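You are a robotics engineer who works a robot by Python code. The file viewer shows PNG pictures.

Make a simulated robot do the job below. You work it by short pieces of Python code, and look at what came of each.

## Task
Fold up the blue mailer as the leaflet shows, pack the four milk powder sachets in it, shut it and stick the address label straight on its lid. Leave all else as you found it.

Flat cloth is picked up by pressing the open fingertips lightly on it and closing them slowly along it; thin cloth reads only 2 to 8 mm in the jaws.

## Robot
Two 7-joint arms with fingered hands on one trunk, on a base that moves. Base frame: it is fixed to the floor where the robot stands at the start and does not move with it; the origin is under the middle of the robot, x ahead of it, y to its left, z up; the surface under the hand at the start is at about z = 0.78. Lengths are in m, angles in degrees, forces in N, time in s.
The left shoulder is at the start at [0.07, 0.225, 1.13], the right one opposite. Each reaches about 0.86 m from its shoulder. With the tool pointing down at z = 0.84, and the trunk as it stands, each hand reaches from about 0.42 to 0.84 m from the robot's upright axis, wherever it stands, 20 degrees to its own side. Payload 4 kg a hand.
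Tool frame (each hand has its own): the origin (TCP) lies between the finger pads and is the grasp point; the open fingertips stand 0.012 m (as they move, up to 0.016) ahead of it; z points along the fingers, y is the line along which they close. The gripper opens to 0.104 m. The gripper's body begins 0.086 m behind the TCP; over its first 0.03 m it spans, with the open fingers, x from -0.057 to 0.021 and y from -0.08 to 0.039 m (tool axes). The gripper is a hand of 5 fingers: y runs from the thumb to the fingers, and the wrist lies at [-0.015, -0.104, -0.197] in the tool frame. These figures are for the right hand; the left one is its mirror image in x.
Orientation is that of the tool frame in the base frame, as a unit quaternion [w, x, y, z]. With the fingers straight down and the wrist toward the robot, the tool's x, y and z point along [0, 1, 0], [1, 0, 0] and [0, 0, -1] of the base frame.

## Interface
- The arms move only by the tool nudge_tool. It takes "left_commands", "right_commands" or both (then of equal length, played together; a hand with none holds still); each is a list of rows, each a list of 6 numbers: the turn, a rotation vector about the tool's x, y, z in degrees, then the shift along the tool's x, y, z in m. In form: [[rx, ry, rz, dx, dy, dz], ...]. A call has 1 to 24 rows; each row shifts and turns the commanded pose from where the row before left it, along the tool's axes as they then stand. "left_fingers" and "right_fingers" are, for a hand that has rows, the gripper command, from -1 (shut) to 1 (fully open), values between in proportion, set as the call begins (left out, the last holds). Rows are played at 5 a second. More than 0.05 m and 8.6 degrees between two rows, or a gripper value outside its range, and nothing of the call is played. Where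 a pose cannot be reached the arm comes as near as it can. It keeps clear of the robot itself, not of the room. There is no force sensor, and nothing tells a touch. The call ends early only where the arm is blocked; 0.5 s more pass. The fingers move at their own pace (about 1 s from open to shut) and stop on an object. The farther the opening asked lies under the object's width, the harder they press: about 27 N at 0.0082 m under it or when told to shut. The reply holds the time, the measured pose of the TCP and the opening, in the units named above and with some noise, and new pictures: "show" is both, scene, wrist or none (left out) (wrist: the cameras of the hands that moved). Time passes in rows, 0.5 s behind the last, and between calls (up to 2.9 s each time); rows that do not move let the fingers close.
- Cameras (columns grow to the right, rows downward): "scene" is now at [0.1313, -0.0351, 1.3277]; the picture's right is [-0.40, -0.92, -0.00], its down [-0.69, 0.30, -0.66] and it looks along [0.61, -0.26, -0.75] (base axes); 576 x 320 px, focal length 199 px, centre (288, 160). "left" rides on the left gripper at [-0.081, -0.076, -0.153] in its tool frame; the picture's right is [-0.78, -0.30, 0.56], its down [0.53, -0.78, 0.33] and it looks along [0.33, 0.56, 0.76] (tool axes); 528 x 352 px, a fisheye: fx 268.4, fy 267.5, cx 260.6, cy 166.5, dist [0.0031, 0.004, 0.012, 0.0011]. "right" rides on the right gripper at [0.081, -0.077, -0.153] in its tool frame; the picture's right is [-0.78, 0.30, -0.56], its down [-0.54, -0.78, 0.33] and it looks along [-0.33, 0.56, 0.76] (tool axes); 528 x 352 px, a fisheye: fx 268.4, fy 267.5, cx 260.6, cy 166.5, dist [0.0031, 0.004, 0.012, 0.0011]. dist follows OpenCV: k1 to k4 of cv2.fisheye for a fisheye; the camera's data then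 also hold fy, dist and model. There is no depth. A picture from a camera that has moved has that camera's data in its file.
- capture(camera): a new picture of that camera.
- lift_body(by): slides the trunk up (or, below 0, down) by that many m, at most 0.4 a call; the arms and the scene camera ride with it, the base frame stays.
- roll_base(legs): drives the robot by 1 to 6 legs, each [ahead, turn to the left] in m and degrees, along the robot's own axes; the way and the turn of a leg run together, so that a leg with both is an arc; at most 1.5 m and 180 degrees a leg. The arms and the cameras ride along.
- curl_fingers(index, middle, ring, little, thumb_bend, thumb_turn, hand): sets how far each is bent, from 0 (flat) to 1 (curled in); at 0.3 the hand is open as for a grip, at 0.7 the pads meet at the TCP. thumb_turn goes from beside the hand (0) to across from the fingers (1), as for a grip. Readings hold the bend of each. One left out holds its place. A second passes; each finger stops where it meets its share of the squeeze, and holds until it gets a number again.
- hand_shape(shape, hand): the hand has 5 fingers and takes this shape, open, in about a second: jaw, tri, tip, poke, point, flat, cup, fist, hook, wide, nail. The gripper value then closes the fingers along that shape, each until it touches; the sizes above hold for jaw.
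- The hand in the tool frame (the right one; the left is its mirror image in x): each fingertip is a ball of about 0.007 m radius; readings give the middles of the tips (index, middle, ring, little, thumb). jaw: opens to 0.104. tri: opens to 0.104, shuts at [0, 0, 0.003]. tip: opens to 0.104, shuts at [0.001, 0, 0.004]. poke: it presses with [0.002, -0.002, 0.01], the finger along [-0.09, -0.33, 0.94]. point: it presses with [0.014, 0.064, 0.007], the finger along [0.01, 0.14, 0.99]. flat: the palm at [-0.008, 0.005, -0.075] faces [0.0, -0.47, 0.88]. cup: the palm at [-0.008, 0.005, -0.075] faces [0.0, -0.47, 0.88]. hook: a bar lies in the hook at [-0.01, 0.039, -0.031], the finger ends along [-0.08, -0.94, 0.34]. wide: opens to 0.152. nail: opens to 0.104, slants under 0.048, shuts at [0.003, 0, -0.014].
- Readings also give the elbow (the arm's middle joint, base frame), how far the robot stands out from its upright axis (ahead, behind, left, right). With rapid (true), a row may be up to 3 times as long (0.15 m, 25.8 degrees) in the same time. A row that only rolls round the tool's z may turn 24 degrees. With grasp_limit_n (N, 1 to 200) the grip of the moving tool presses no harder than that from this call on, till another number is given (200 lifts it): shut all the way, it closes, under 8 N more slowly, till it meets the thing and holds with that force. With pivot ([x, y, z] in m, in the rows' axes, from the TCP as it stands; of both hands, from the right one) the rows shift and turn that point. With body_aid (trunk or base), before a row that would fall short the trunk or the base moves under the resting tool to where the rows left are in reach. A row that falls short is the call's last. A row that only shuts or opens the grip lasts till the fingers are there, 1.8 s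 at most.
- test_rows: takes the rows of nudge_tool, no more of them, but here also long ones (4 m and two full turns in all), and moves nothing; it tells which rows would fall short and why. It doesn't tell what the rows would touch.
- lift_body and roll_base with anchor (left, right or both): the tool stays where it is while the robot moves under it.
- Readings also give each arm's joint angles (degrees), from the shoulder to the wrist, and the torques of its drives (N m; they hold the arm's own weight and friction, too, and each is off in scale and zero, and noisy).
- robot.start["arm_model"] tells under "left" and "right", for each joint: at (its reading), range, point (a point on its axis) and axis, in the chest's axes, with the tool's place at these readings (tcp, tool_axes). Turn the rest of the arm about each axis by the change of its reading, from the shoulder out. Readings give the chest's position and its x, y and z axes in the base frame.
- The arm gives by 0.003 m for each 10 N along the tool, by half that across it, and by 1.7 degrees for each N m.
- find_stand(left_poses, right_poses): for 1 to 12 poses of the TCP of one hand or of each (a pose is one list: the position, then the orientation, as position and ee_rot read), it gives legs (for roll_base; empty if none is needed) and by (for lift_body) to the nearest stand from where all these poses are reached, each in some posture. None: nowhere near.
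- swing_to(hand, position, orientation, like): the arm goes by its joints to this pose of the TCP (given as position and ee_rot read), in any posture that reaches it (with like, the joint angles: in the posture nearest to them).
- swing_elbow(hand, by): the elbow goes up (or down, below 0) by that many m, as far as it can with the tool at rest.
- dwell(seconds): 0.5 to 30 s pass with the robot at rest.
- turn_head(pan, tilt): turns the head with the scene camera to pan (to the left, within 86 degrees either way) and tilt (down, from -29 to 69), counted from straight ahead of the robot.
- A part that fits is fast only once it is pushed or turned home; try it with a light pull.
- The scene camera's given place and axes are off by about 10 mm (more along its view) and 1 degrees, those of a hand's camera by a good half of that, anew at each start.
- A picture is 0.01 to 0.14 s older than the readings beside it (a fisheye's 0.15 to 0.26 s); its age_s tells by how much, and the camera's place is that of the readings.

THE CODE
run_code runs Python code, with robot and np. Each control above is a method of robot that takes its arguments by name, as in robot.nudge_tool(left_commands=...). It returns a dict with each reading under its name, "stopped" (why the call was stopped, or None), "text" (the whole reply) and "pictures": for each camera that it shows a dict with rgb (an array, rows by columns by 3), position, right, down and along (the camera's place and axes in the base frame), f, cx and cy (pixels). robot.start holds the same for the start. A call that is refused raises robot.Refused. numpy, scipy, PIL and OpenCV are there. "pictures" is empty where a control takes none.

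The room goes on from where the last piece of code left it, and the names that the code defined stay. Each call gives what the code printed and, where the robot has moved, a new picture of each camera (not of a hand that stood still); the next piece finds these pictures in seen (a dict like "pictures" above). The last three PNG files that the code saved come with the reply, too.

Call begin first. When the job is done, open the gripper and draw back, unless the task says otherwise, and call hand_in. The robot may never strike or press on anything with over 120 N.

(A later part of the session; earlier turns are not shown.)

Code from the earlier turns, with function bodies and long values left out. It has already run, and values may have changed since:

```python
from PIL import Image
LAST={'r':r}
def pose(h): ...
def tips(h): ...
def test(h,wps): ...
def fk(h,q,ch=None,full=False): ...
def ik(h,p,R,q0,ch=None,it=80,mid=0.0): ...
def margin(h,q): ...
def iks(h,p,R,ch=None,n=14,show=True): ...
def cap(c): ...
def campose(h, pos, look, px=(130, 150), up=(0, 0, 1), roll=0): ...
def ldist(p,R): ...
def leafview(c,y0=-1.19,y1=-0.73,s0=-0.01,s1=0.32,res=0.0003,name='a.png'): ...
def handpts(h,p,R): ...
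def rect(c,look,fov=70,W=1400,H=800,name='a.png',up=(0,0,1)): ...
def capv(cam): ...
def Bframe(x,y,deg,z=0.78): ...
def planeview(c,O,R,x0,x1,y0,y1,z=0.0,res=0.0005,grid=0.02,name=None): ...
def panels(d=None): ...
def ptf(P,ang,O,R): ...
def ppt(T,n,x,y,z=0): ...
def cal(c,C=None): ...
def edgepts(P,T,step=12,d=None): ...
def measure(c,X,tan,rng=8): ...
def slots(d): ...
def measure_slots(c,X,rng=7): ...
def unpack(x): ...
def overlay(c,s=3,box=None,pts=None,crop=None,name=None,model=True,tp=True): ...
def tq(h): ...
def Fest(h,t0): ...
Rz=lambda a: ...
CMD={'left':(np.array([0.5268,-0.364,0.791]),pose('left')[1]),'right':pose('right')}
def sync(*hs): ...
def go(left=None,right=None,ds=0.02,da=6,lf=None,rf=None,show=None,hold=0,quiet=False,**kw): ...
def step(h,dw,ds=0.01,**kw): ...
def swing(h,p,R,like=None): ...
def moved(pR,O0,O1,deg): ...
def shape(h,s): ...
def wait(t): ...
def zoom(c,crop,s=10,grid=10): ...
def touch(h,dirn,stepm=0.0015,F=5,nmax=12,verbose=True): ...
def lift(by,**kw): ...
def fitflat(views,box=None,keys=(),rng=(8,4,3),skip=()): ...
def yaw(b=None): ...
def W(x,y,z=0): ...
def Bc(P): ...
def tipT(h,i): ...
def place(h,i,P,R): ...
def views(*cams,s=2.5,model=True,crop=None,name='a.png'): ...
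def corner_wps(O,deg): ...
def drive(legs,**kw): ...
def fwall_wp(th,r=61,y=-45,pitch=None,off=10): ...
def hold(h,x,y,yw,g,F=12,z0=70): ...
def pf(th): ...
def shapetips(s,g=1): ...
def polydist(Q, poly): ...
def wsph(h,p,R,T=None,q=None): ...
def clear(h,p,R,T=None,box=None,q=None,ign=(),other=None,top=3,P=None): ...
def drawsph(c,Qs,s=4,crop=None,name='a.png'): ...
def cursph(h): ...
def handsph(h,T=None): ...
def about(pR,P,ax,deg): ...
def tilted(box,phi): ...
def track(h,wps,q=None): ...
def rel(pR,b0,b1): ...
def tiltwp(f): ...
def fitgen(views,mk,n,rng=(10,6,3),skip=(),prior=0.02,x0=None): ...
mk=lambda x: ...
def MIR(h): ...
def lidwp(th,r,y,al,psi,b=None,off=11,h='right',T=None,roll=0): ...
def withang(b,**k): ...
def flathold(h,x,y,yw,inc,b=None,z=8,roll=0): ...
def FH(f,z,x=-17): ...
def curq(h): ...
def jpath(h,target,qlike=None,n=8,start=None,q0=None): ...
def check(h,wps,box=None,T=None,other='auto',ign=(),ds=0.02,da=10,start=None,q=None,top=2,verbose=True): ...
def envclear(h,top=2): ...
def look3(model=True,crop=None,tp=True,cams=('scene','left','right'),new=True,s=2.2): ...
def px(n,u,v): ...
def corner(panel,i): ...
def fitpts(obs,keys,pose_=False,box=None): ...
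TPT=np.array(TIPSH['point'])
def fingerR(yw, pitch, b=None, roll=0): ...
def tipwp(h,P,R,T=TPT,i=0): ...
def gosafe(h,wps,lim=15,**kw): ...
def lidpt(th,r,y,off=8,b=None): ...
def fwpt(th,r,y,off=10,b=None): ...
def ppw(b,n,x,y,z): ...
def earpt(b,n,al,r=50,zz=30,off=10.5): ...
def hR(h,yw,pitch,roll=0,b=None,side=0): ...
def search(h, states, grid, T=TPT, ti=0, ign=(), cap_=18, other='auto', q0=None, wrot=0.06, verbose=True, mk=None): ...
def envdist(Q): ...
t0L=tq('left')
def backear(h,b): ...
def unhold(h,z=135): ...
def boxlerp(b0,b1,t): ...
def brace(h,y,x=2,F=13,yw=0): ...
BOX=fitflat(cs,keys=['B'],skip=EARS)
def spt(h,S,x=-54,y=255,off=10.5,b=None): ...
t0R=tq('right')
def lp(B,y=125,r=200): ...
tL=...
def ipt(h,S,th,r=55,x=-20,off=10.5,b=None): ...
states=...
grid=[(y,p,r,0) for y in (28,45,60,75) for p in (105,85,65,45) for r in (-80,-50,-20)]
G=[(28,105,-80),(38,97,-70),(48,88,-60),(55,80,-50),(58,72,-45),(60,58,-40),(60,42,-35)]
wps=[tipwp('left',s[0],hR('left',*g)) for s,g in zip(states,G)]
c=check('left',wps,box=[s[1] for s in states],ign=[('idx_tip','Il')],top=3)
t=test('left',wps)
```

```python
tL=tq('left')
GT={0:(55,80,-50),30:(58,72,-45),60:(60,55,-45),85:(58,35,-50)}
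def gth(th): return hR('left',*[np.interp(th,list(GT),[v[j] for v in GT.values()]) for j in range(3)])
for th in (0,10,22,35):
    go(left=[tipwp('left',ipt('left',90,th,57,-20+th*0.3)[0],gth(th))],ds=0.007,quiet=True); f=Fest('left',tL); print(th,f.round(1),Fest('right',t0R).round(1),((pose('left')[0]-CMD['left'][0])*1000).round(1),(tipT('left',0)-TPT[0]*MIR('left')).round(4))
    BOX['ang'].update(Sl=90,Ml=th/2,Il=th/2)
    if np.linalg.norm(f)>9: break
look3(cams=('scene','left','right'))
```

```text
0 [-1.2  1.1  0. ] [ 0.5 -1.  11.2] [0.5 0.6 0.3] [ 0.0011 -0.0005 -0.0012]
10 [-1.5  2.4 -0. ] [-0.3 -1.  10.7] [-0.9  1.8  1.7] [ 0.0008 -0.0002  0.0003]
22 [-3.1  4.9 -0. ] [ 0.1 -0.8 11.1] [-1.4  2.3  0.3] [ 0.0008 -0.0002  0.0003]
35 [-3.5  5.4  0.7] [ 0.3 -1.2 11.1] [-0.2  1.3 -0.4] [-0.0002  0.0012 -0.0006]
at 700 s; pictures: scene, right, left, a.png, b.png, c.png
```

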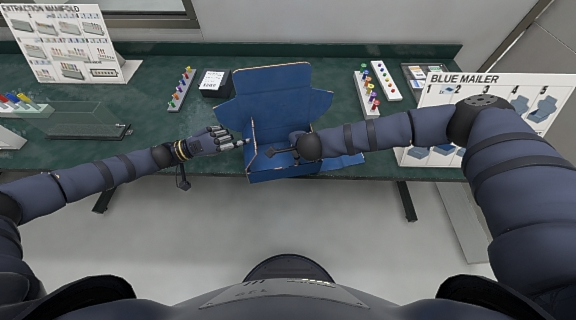

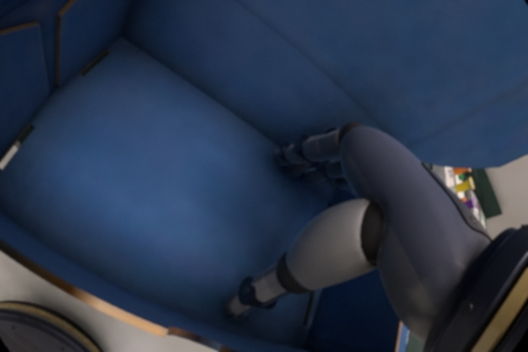

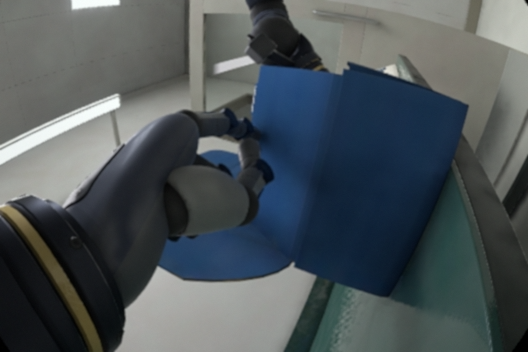

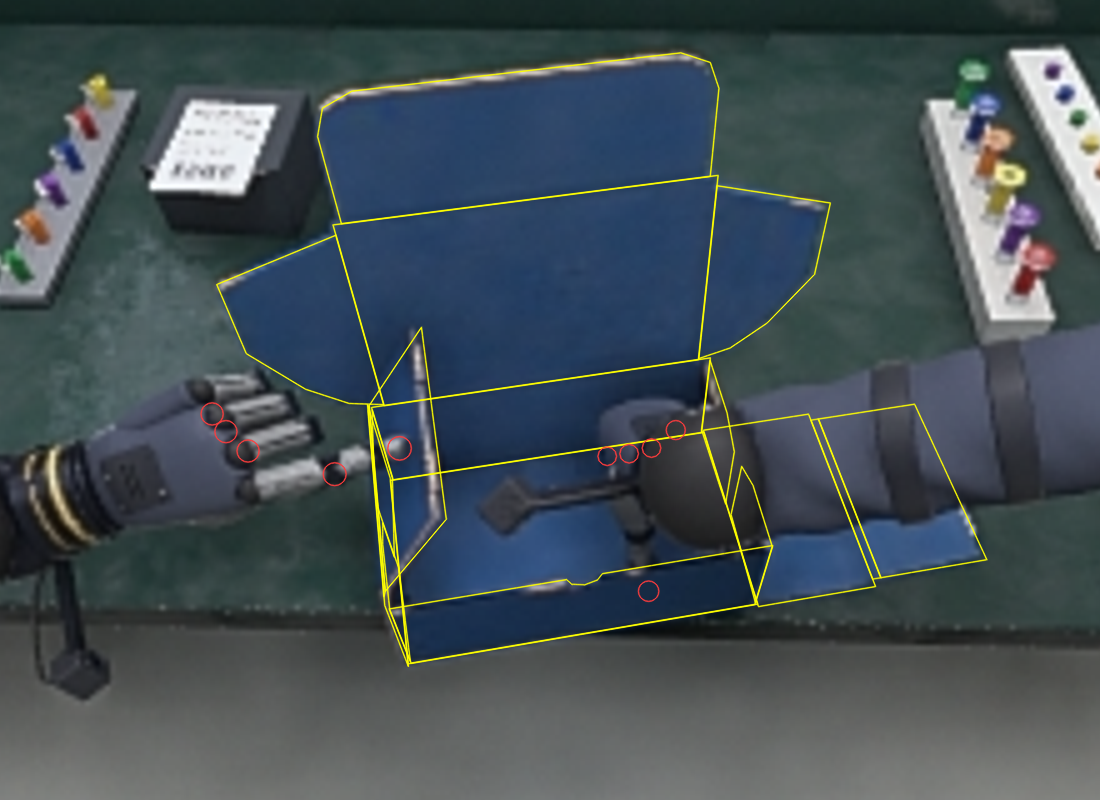

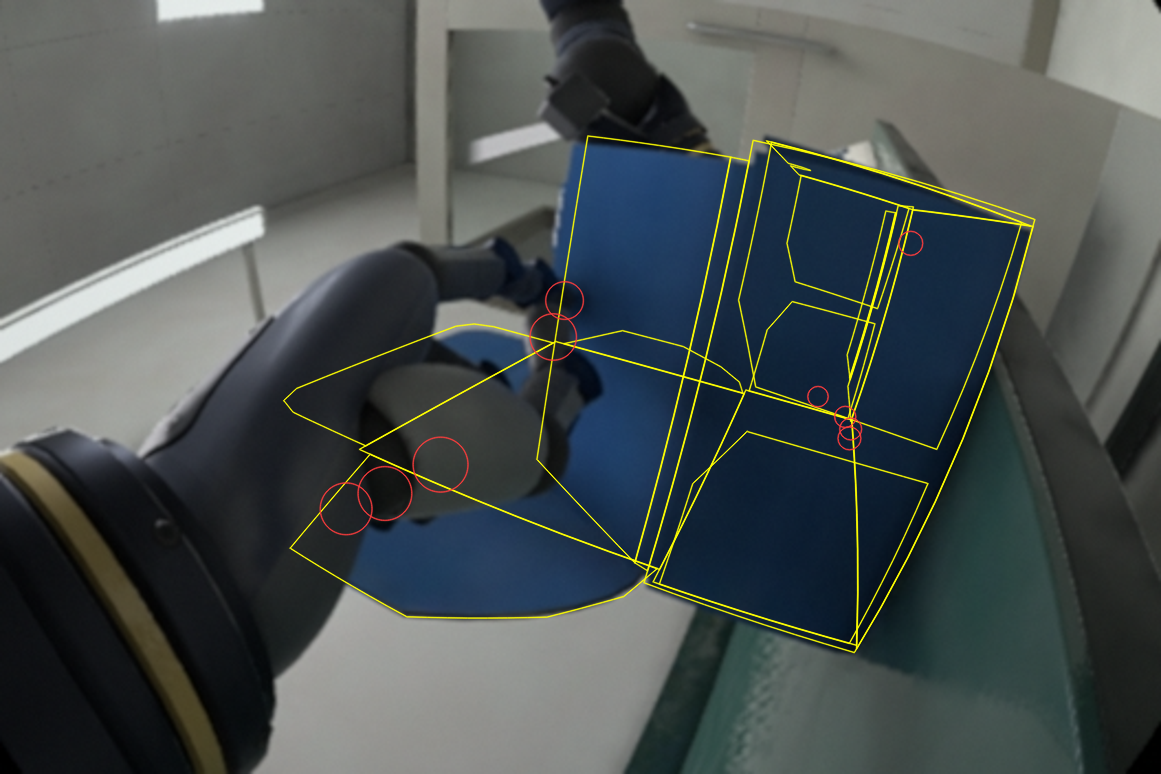

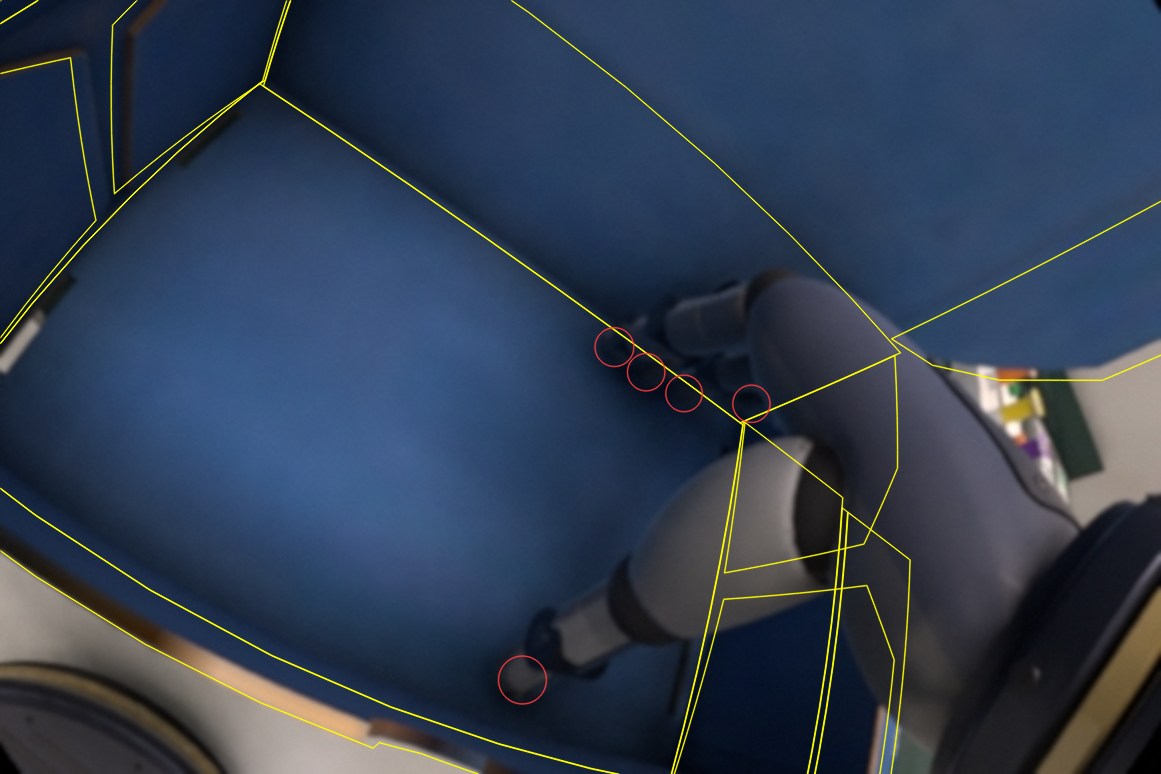

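```python
GT[60]=(58,52,-52); GT[85]=(55,32,-62)
ths=(50,65,78,90); sts=[ipt('left',90,th,58,-10) for th in ths]
wps=[tipwp('left',s[0],gth(th)) for s,th in zip(sts,ths)]
c=check('left',wps,box=[s[1] for s in sts],ign=[('idx_tip','Il')],top=3); t=test('left',wps); print(t[:100])
if c>2 and 'every' in t:
  for w,th in zip(wps,ths):
    go(left=[w],ds=0.007,quiet=True); f=Fest('left',tL); print(th,f.round(1),Fest('right',t0R).round(1),((pose('left')[0]-CMD['left'][0])*1000).round(1),(tipT('left',0)-TPT[0]*MIR('left')).round(4))
    BOX['ang'].update(Sl=90,Ml=th/2,Il=th/2)
look3(cams=('scene','left'))
```

```text
0 [(16.9, 'Il', 'idx_d'), (23.9, 'Ml', 'thb_d'), (27.0, 'Sl', 'thb_d')] marg 52  [ 55.  60. -88.  92.   5.  43.  13.]
1 [(17.2, 'Il', 'idx_d'), (19.4, 'Ml', 'thb_d'), (23.4, 'Sl', 'thb_d')] marg 49  [ 63.  59. -93.  95. -11.  36.  32.]
2 [(16.5, 'Il', 'thb_d'), (16.6, 'Ml', 'thb_d'), (21.4, 'Sl', 'thb_d')] marg 49  [ 71.  56. -98.  95. -28.  35.  53.]
3 [(9.6, 'Ml', 'thb_d'), (9.7, 'Il', 'thb_d'), (13.4, 'Dl', 'palm')] marg 50  [ 72.  53. -97.  94. -39.  37.  65.]
every row is in reach
left fingertips at the last pose, as now bent (base frame): [[0.37, -0.271, 0.
50 [-5.8  6.4  1.2] [0.9 0.2 9.2] [ 0.1  1.7 -0.2] [ 0.001   0.0003 -0.001 ]
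65 [-8.7  9.8  4.1] [-0.5 -0.8 11.9] [ 0.6  1.6 -0.1] [ 0.0004 -0.0009 -0.0005]
78 [-9.7 12.9  6. ] [ 0.5 -0.9 11.6] [0.2 0.9 0.4] [ 0.0009  0.0002 -0.0003]
90 [-9.3 12.9  5.7] [ 0.7 -0.3 10.2] [1.6 0.  0.6] [ 0.0009  0.0002 -0.0003]
at 704 s; pictures: scene, right, left, a.png, b.png
```

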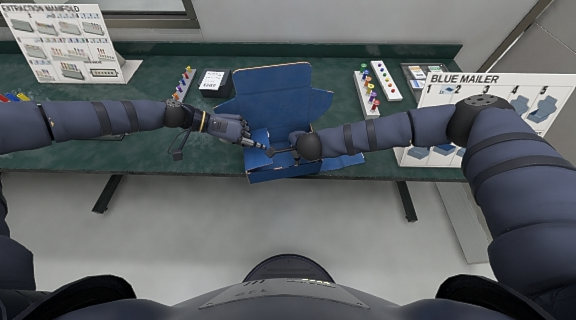

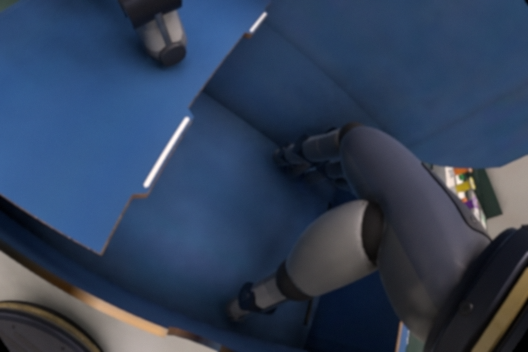

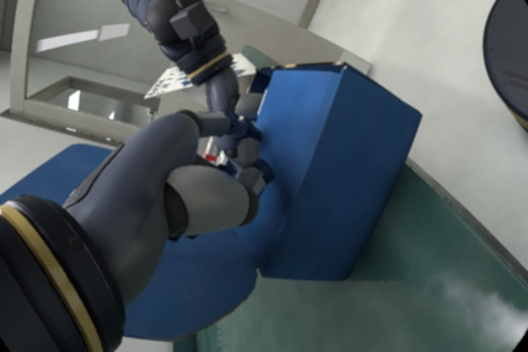

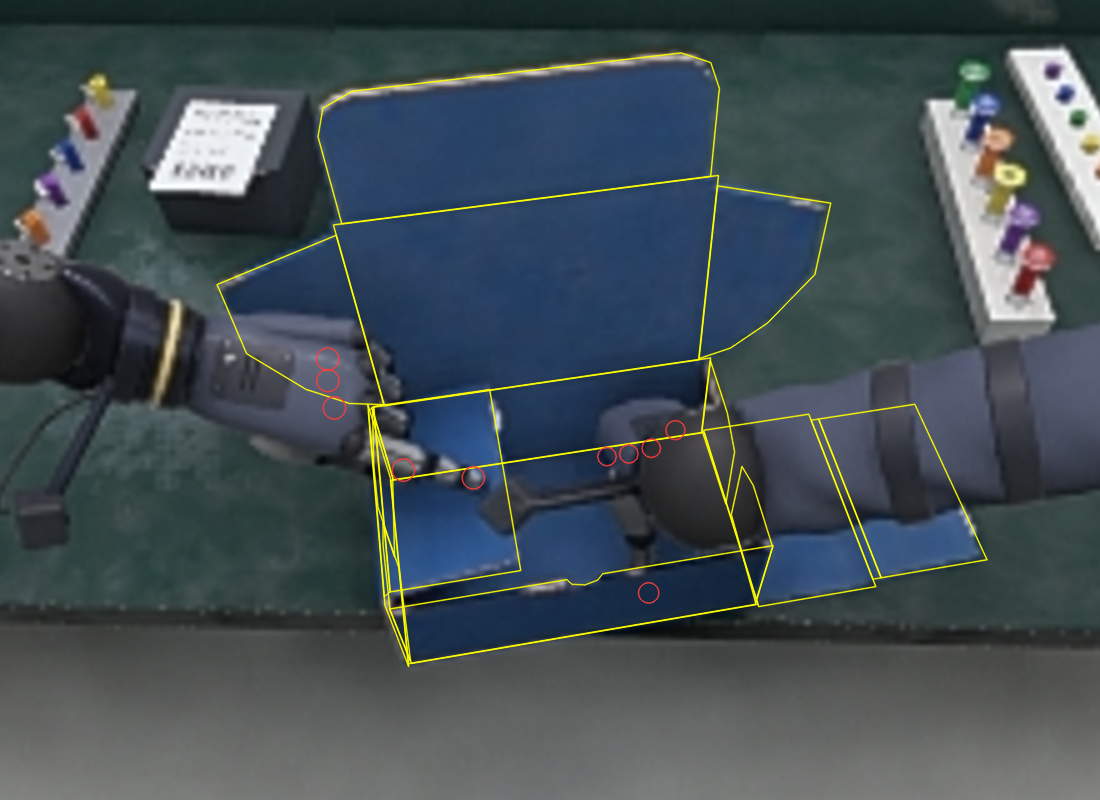

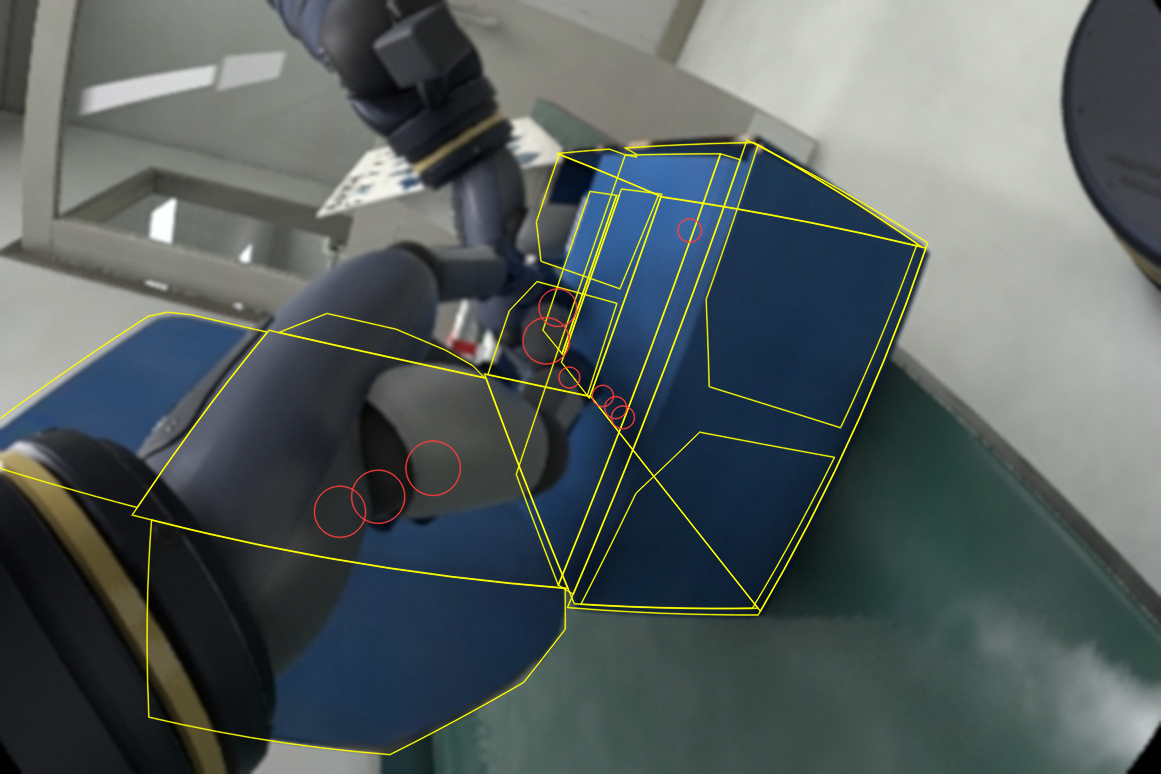

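```python
wait(2.5)
back=[tipwp('left',ipt('left',S,th,58,-12)[0],gth(g)) for S,th,g in ((88,65,70),(80,50,60),(70,35,50),(55,20,45))]
back.append(tipwp('left',W(-15,235,150),gth(45)))
check('left',back,ign=[('idx','Il'),('thb','Il'),('thb','Ml'),('thb','Sl')],top=2)
go(left=back,ds=0.012,hold=1)
BOX['ang'].update(Sl=68,Ml=22,Il=22)
cs=look3(cams=('scene','left'))
```

```text
0 [(24.7, 'Dl', 'palm'), (33.9, 'L', 'lit_p')] marg 43  [ 65.  60. -92.  96. -20.  36.  42.]
1 [(37.8, 'Dl', 'lit_d'), (44.5, 'Ml', 'idx_tip')] marg 48  [ 51.  63. -77.  95. -14.  43.  32.]
2 [(42.7, 'Dl', 'lit_p'), (45.0, 'Ml', 'idx_tip')] marg 51  [ 40.  66. -69.  91.  -6.  51.  22.]
3 [(57.9, 'Ml', 'idx_tip'), (58.8, 'Dl', 'rng_p')] marg 53  [ 33.  66. -64.  82.  -3.  62.  16.]
4 [(88.9, 'Dl', 'idx_tip'), (92.7, 'Ml', 'idx_tip')] marg 48  [ 31.  71. -60.  82.  -3.  67.  18.]
left at [ 0.3636 -0.0469  0.9058] err mm [ 0.4  0.2 -0.7] deg 0.2 w 0.0961 marg 47
at 711 s; pictures: scene, left, a.png, b.png
```

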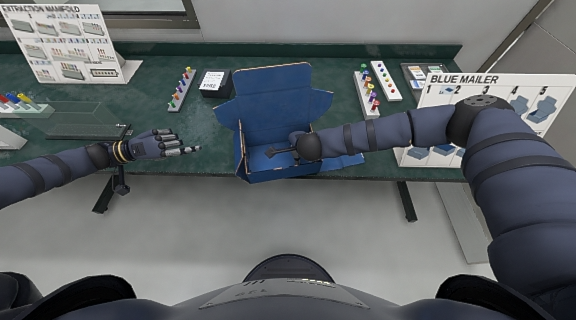

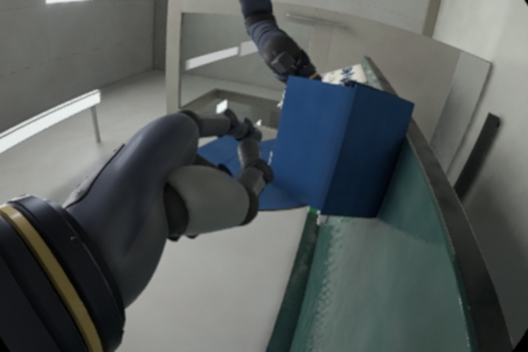

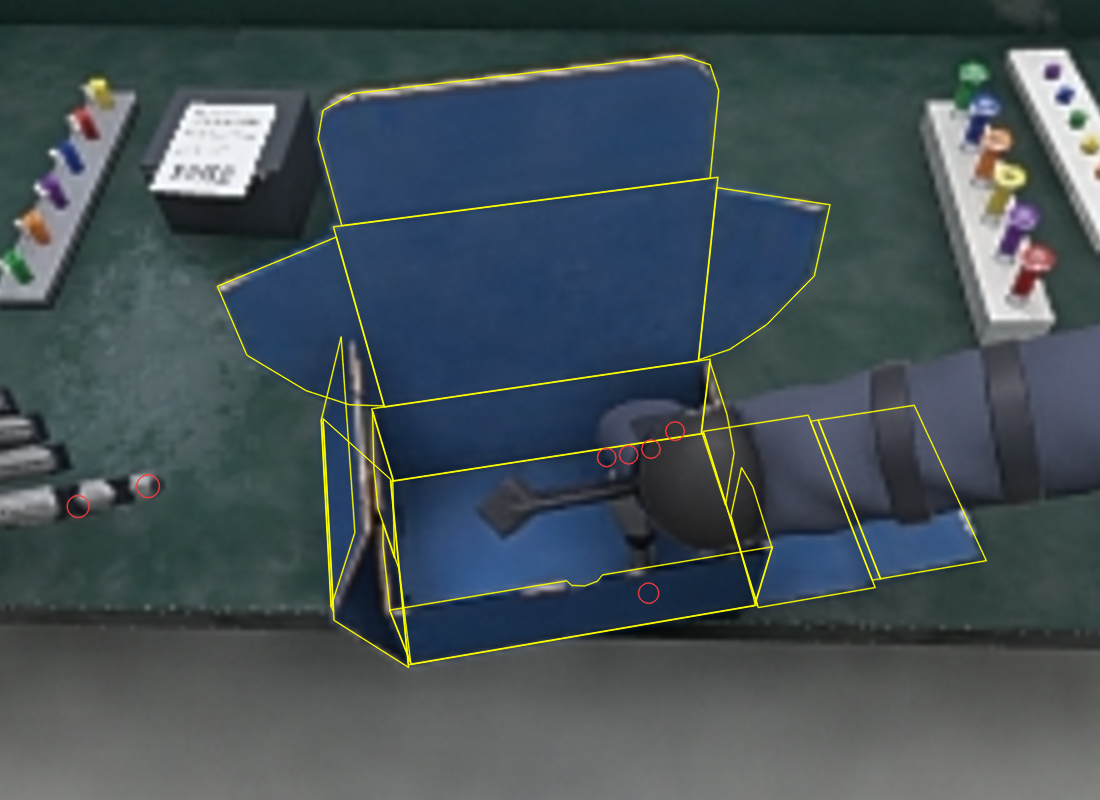

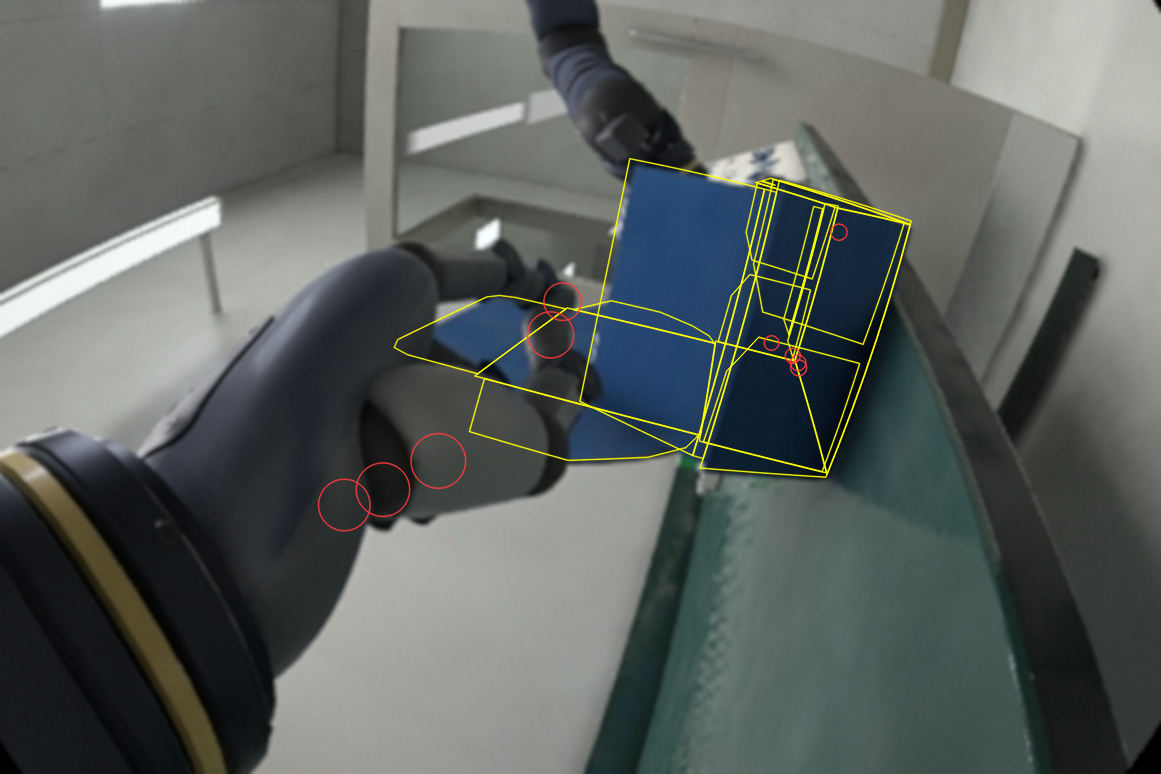

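```python
BOX['ang'].update(Sl=68,Ml=25,Il=25)
go(left=[(W(-10,255,125),hR('left',88,52,0))],ds=0.02,da=6)
shape('left','jaw'); go(left=[(None,None)],lf=0.55,hold=6,quiet=True)
print(np.array([tipT('left',i) for i in range(5)]).round(4),LAST['r']['left_width'])
def rollwp(h,S,th,r,zt,x=-6,toff=10.5,foff=10.5,b=None):
    s=1 if h=='left' else -1; k=h[0]; b=b or BOX
    Pf,bb=ipt(h,S,th,r,x,foff,b); Pt=ppw(bb,'S'+k,x,s*(120+zt),-toff)
    v=b['R'].T@(Pf-Pt); d=np.linalg.norm(v); pt=np.degrees(np.arctan2(v[2],-s*v[1])); R=hR(h,90,pt,b=b)
    g=(d/2-0.0075)/0.026-1
    return ((Pf+Pt)/2-R[:,2]*0.005,R),g,pt,bb
K=[(68,50,52,48),(80,52,54,48),(90,60,56,48),(90,75,57,46),(90,90,57,45),(90,105,57,42),(90,120,57,40),(90,135,56,37),(90,150,55,35),(90,165,54,33),(90,180,53,32)]
q=curq('left'); oth=cursph('right')
for k in K:
    w,g,pt,bb=rollwp('left',*k); q,e=ik('left',*w,q,it=40,mid=0.1)
    print(k,'g %.2f pitch %.0f'%(g,pt),clear('left',*w,shapetips('jaw',g),bb,q,[('_tip','Il'),('thb_tip','Sl')],oth,top=4),round(margin('left',q)),round(e,4))
```

```text
left at [ 0.334  -0.0754  0.9086] err mm [0.9 0.1 0.2] deg 0.3 w 0.0961 marg 46
[[-0.0059  0.0468  0.0041]
 [ 0.0114  0.0469  0.0036]
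 [ 0.0267  0.0482  0.0016]
 [ 0.0421  0.0494 -0.0151]
 [-0.0006 -0.0482  0.0031]] 0.08
(68, 50, 52, 48) g 0.54 pitch 83 [(-27.2, 'table', 'wrist'), (19.7, 'Il', 'idx_d'), (20.0, 'EFl', 'thb_tip'), (20.3, 'EBl', 'thb_tip')] 25 0.0
(80, 52, 54, 48) g 0.57 pitch 69 [(11.0, 'EFl', 'thb_tip'), (12.6, 'EBl', 'thb_tip'), (19.6, 'Il', 'idx_d'), (27.0, 'Sl', 'thb_d')] 44 0.0
(90, 60, 56, 48) g 0.57 pitch 54 [(2.7, 'EFl', 'thb_tip'), (7.0, 'EBl', 'thb_tip'), (19.4, 'Il', 'idx_d'), (26.4, 'Sl', 'thb_d')] 60 0.0
(90, 75, 57, 46) g 0.54 pitch 45 [(2.6, 'EFl', 'thb_tip'), (6.9, 'EBl', 'thb_tip'), (19.0, 'Il', 'idx_d'), (25.1, 'Sl', 'thb_d')] 56 0.0
(90, 90, 57, 45) g 0.44 pitch 37 [(2.4, 'EFl', 'thb_tip'), (6.8, 'EBl', 'thb_tip'), (18.8, 'Il', 'idx_d'), (23.7, 'Sl', 'thb_d')] 52 0.0
(90, 105, 57, 42) g 0.32 pitch 29 [(2.2, 'EFl', 'thb_tip'), (6.7, 'EBl', 'thb_tip'), (18.3, 'Il', 'idx_d'), (22.3, 'Sl', 'thb_d')] 50 0.0
(90, 120, 57, 40) g 0.16 pitch 21 [(2.0, 'EFl', 'thb_tip'), (6.5, 'EBl', 'thb_tip'), (17.9, 'Il', 'idx_d'), (20.7, 'Sl', 'thb_d')] 48 0.0
(90, 135, 56, 37) g -0.03 pitch 15 [(1.8, 'EFl', 'thb_tip'), (6.4, 'EBl', 'thb_tip'), (13.6, 'Il', 'lit_d'), (19.6, 'Sl', 'thb_d')] 47 0.0
(90, 150, 55, 35) g -0.26 pitch 9 [(1.6, 'EFl', 'thb_tip'), (6.2, 'EBl', 'thb_tip'), (12.6, 'Il', 'lit_d'), (18.4, 'Sl', 'thb_d')] 46 0.0
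(90, 165, 54, 33) g -0.51 pitch 3 [(1.4, 'EFl', 'thb_tip'), (6.1, 'EBl', 'thb_tip'), (9.3, 'Il', 'lit_d'), (17.2, 'Sl', 'thb_d')] 38 0.0
(90, 180, 53, 32) g -0.77 pitch -2 [(1.2, 'EFl', 'thb_tip'), (4.7, 'Il', 'lit_d'), (6.0, 'EBl', 'thb_tip'), (8.5, 'Sl', 'mid_tip')] 30 0.0
at 715 s; pictures: scene, left
```

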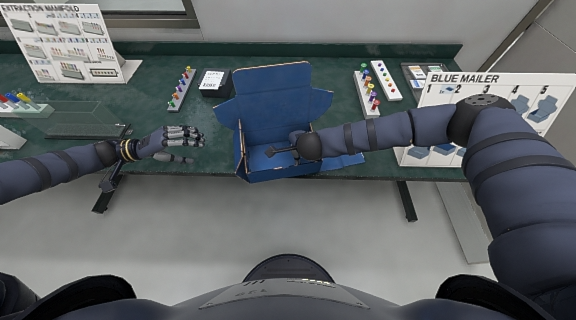

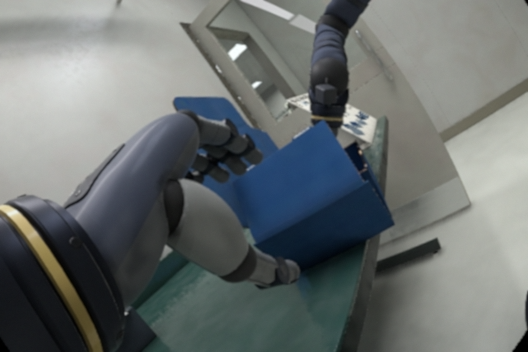

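```python
w0,g0,pt0,_=rollwp('left',*K[2]); Tj=shapetips('jaw',g0)
def fwp(h,S,th,r,R,x=-6,g=0.57):
    P,bb=ipt(h,S,th,r,x); d=0.0075+0.026*(g+1); return (P-R[:,1]*d-R[:,2]*0.005,R),bb
pre=[fwp('left',*k,w0[1]) for k in [(58,45,52),(68,50,52),(80,52,54)]]
c=check('left',[pre[0][0]],T=Tj,top=3); check('left',[p[0] for p in pre[1:]],box=[p[1] for p in pre[1:]],T=Tj,ign=[('_tip','Il')],top=3)
RW=[rollwp('left',*k,toff=11) for k in K]
t=test('left',[p[0] for p in pre]+[r[0] for r in RW[2:]]); print(t[:100])
def rstep(h,r,**kw):
    go(**{h:[r[0]]},ds=0.007,da=4,quiet=True); go(**{h:[(None,None)],h[0]+'f':float(r[1])},quiet=True,**kw)
    oh='left' if h=='right' else 'right'
    print('g %.2f'%r[1],'w',LAST['r'][h+'_width'],Bc(tips(h))[[1,4]].round(1).ravel(),((pose(h)[0]-CMD[h][0])*1000).round(1),Fest(oh,t0R if oh=='right' else t0L).round(1))
    BOX['ang'].update({k:r[3]['ang'][k] for k in ('S'+h[0],'M'+h[0],'I'+h[0])})
if 'every' in t and c>3:
    go(left=[pre[0][0]],lf=float(g0),ds=0.02,quiet=True); go(left=[p[0] for p in pre[1:]],ds=0.008,quiet=True)
    for r in RW[2:7]: rstep('left',r)
look3()
```

```text
0 [(23.7, 'Il', 'idx_tip'), (35.0, 'Dl', 'lit_tip'), (40.1, 'Ml', 'idx_tip')] marg 48  [ 45.  61. -79.  80.   2.  64.  53.]
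0 [(18.3, 'Il', 'idx_d'), (33.0, 'Dl', 'lit_p'), (37.3, 'Sl', 'thb_tip')] marg 54  [ 55.  60. -92.  82.  10.  61.  48.]
1 [(19.6, 'Il', 'idx_d'), (22.0, 'Sl', 'thb_tip'), (28.7, 'Ml', 'thb_tip')] marg 59  [ 51.  58. -87.  84.   6.  56.  51.]
every row is in reach
left fingertips at the last pose, as now bent (base frame): [[0.366, -0.256, 0
g 0.58 w 0.0821 [  5.3  73.6 126.2  -4.8 133.1  47.8] [0.2 0.3 0.3] [ 1.1 -0.3  9.7]
g 0.54 w 0.0797 [  5.4  67.5 112.7  -5.7 133.2  48. ] [-0.4  1.   0.5] [ 0.6 -0.2 10.9]
g 0.44 w 0.0722 [  5.   63.   98.3  -5.2 130.2  48.5] [0.1 1.2 0.4] [-0.1 -1.3 11.6]
g 0.33 w 0.0674 [  4.   59.3  83.   -7.2 130.8  44.5] [-1.  -0.2  0. ] [ 1.  -0.9 10.9]
g 0.17 w 0.0594 [  5.6  60.6  69.4  -5.4 130.4  42.1] [ 0.   1.5 -0.3] [ 1.5 -0.2  9.7]
at 730 s; pictures: scene, right, left, a.png, b.png, c.png
```

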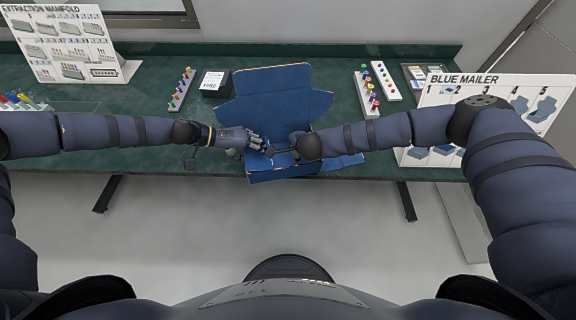

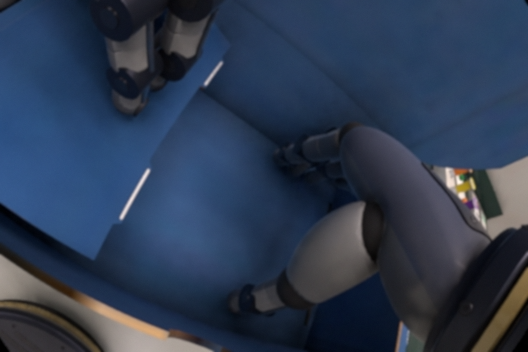

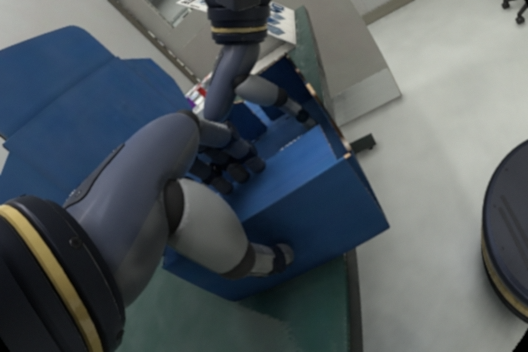

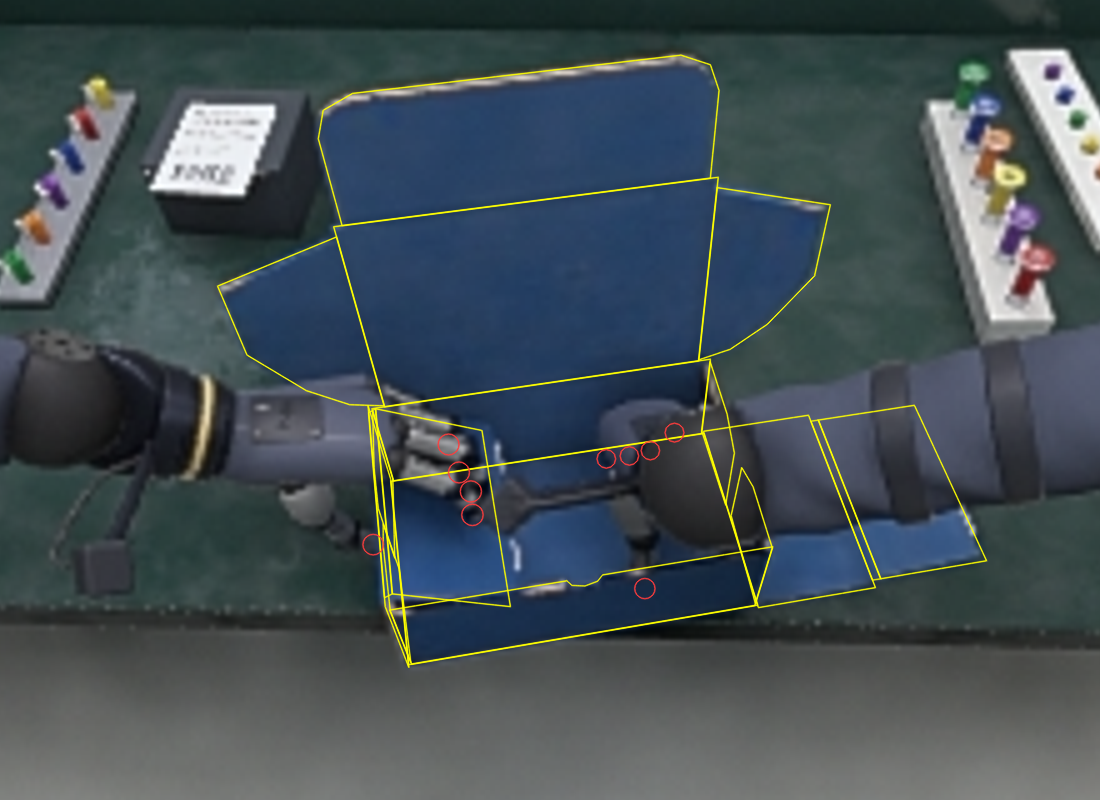

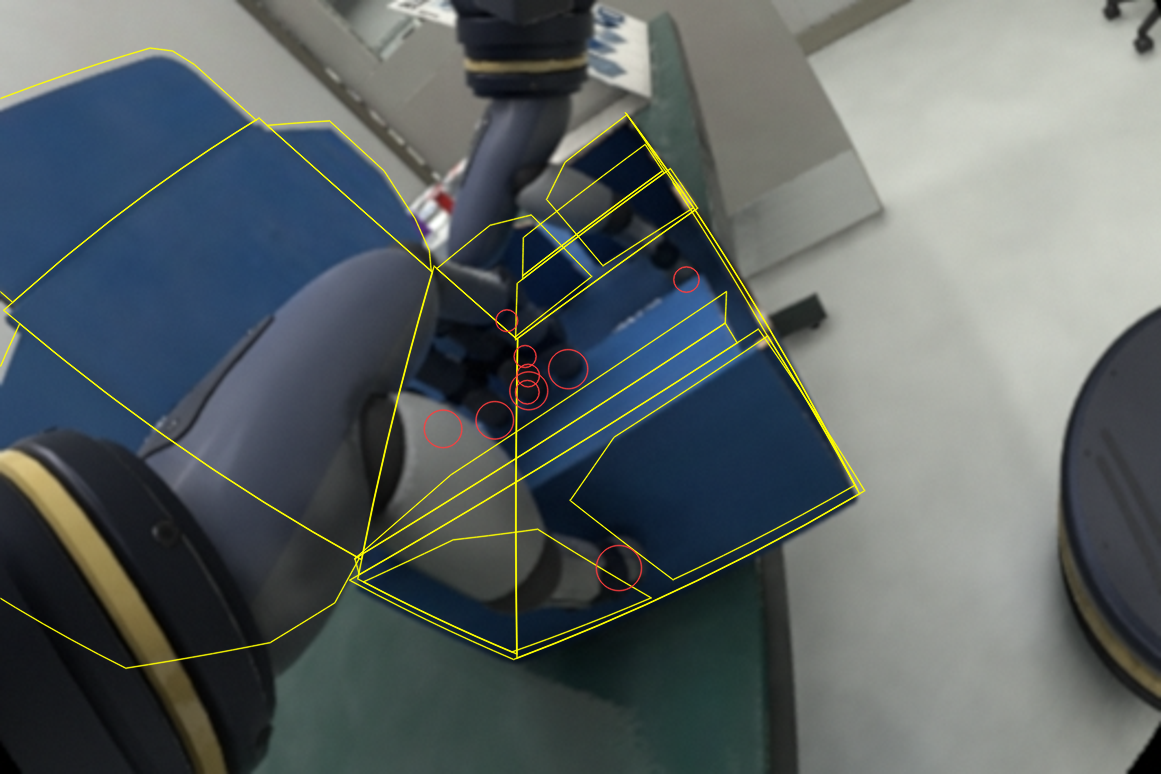

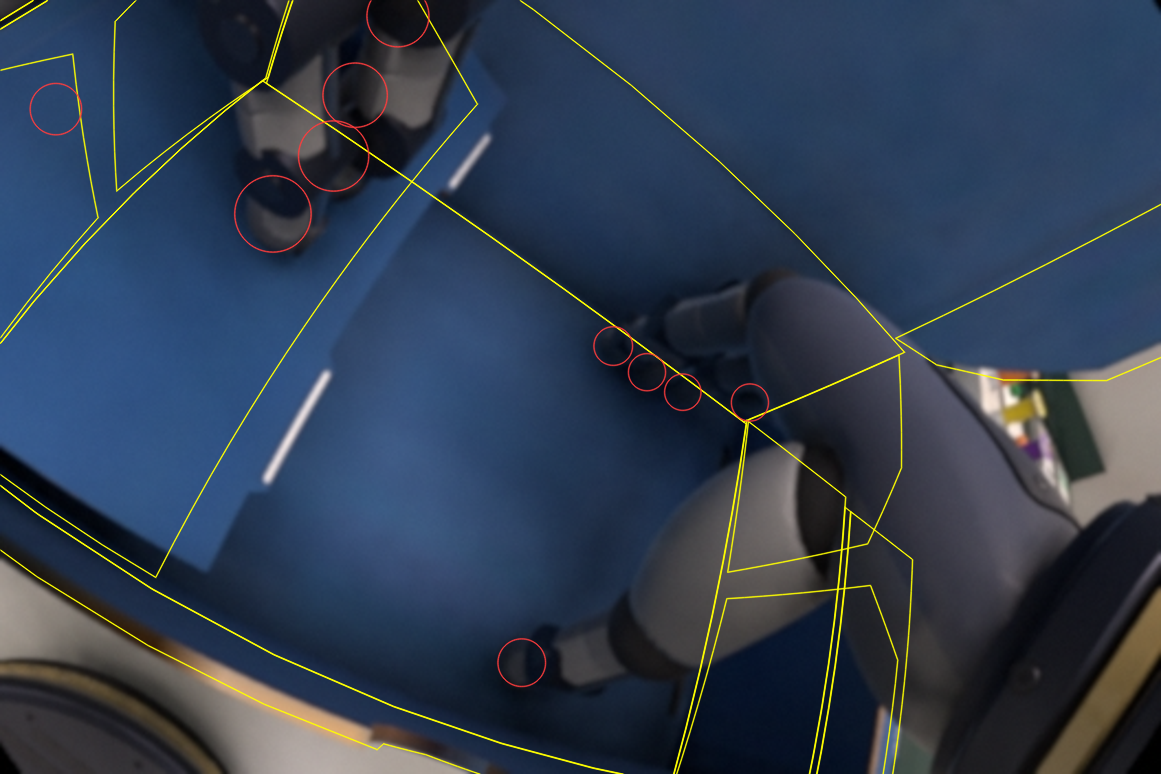

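```python
b=fitpts([('c',207,572,'Il',1),('c',503,98,'Il',4),('b',700,277,'Il',1),('b',762,341,'Sl',1)],['Sl','Ml','Il'])
b=fitpts([('c',207,572,'Il',1),('c',503,98,'Il',4)],['Ml','Il'])
zoom_=LAST['cs'][1]; Image.fromarray(zoom_['rgb']).crop((280,100,400,220)).resize((960,960),Image.BICUBIC).save('z.png')
```

```text
[ 0.3909 -0.3241  0.7834] yaw 10.8 {'F': 88.0, 'B': 88.8, 'L': 0.0, 'EFr': 89.0, 'EBr': 90.0, 'EBl': 87.0, 'EFl': 89.0, 'Sl': 89.2, 'Ml': 107.0, 'Il': 5.1} res [-12.8   9.2  -0.1  -0.2   5.7  -2.6  -0.2  -2.8]
[ 0.3909 -0.3241  0.7834] yaw 10.8 {'F': 88.0, 'B': 88.8, 'L': 0.0, 'EFr': 89.0, 'EBr': 90.0, 'EBl': 87.0, 'EFl': 89.0, 'Sl': 90.0, 'Ml': 87.8, 'Il': 25.2} res [-11.3  10.    0.5   0.4]
at 730 s; pictures: z.png
```

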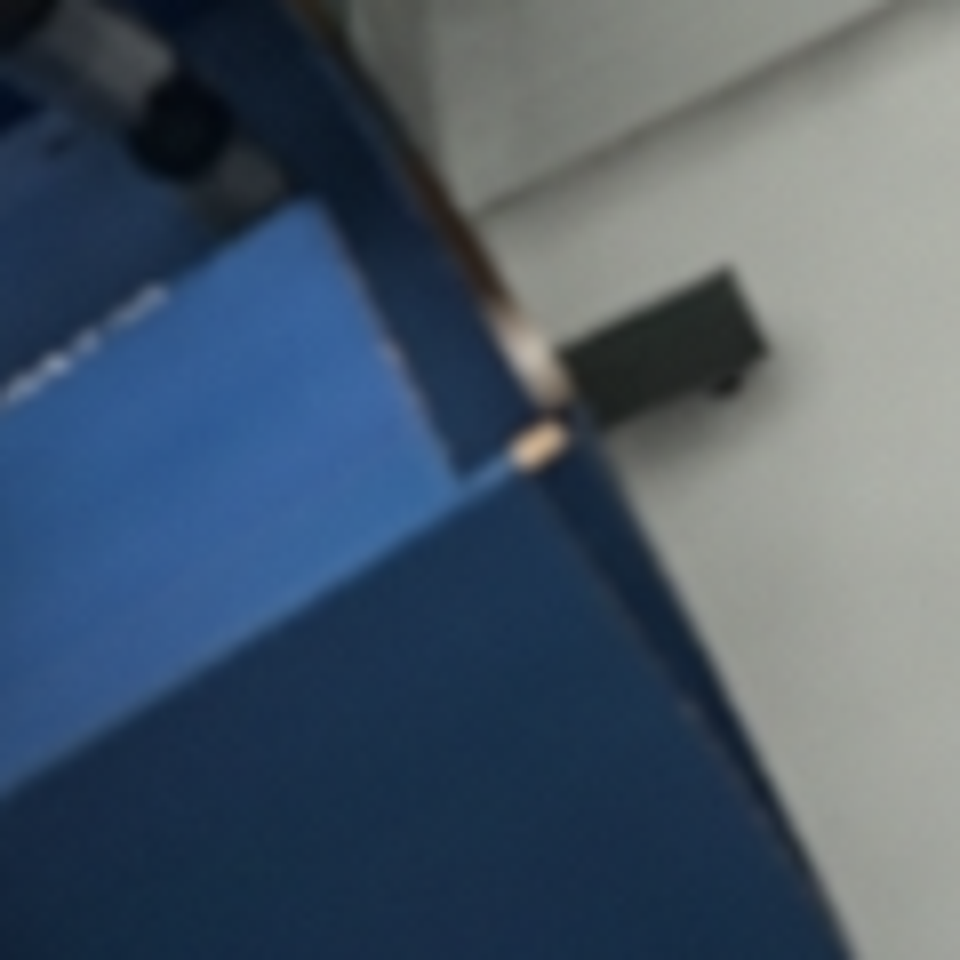

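```python
for r in RW[7:9]: rstep('left',r)
BOX['ang'].update(Ml=95,Il=50)
look3(cams=('left','right'))
```

```text
g -0.02 w 0.0473 [  5.1  70.1  54.7  -5.6 131.2  39.9] [ 0.   1.1 -0.1] [ 0.8 -1.2 10.2]
g -0.25 w 0.0405 [  5.2  77.6  44.9  -5.8 130.   37.4] [-0.1  0.2 -0.2] [ 1.1 -0.2 10.6]
at 736 s; pictures: scene, left, a.png, b.png
```

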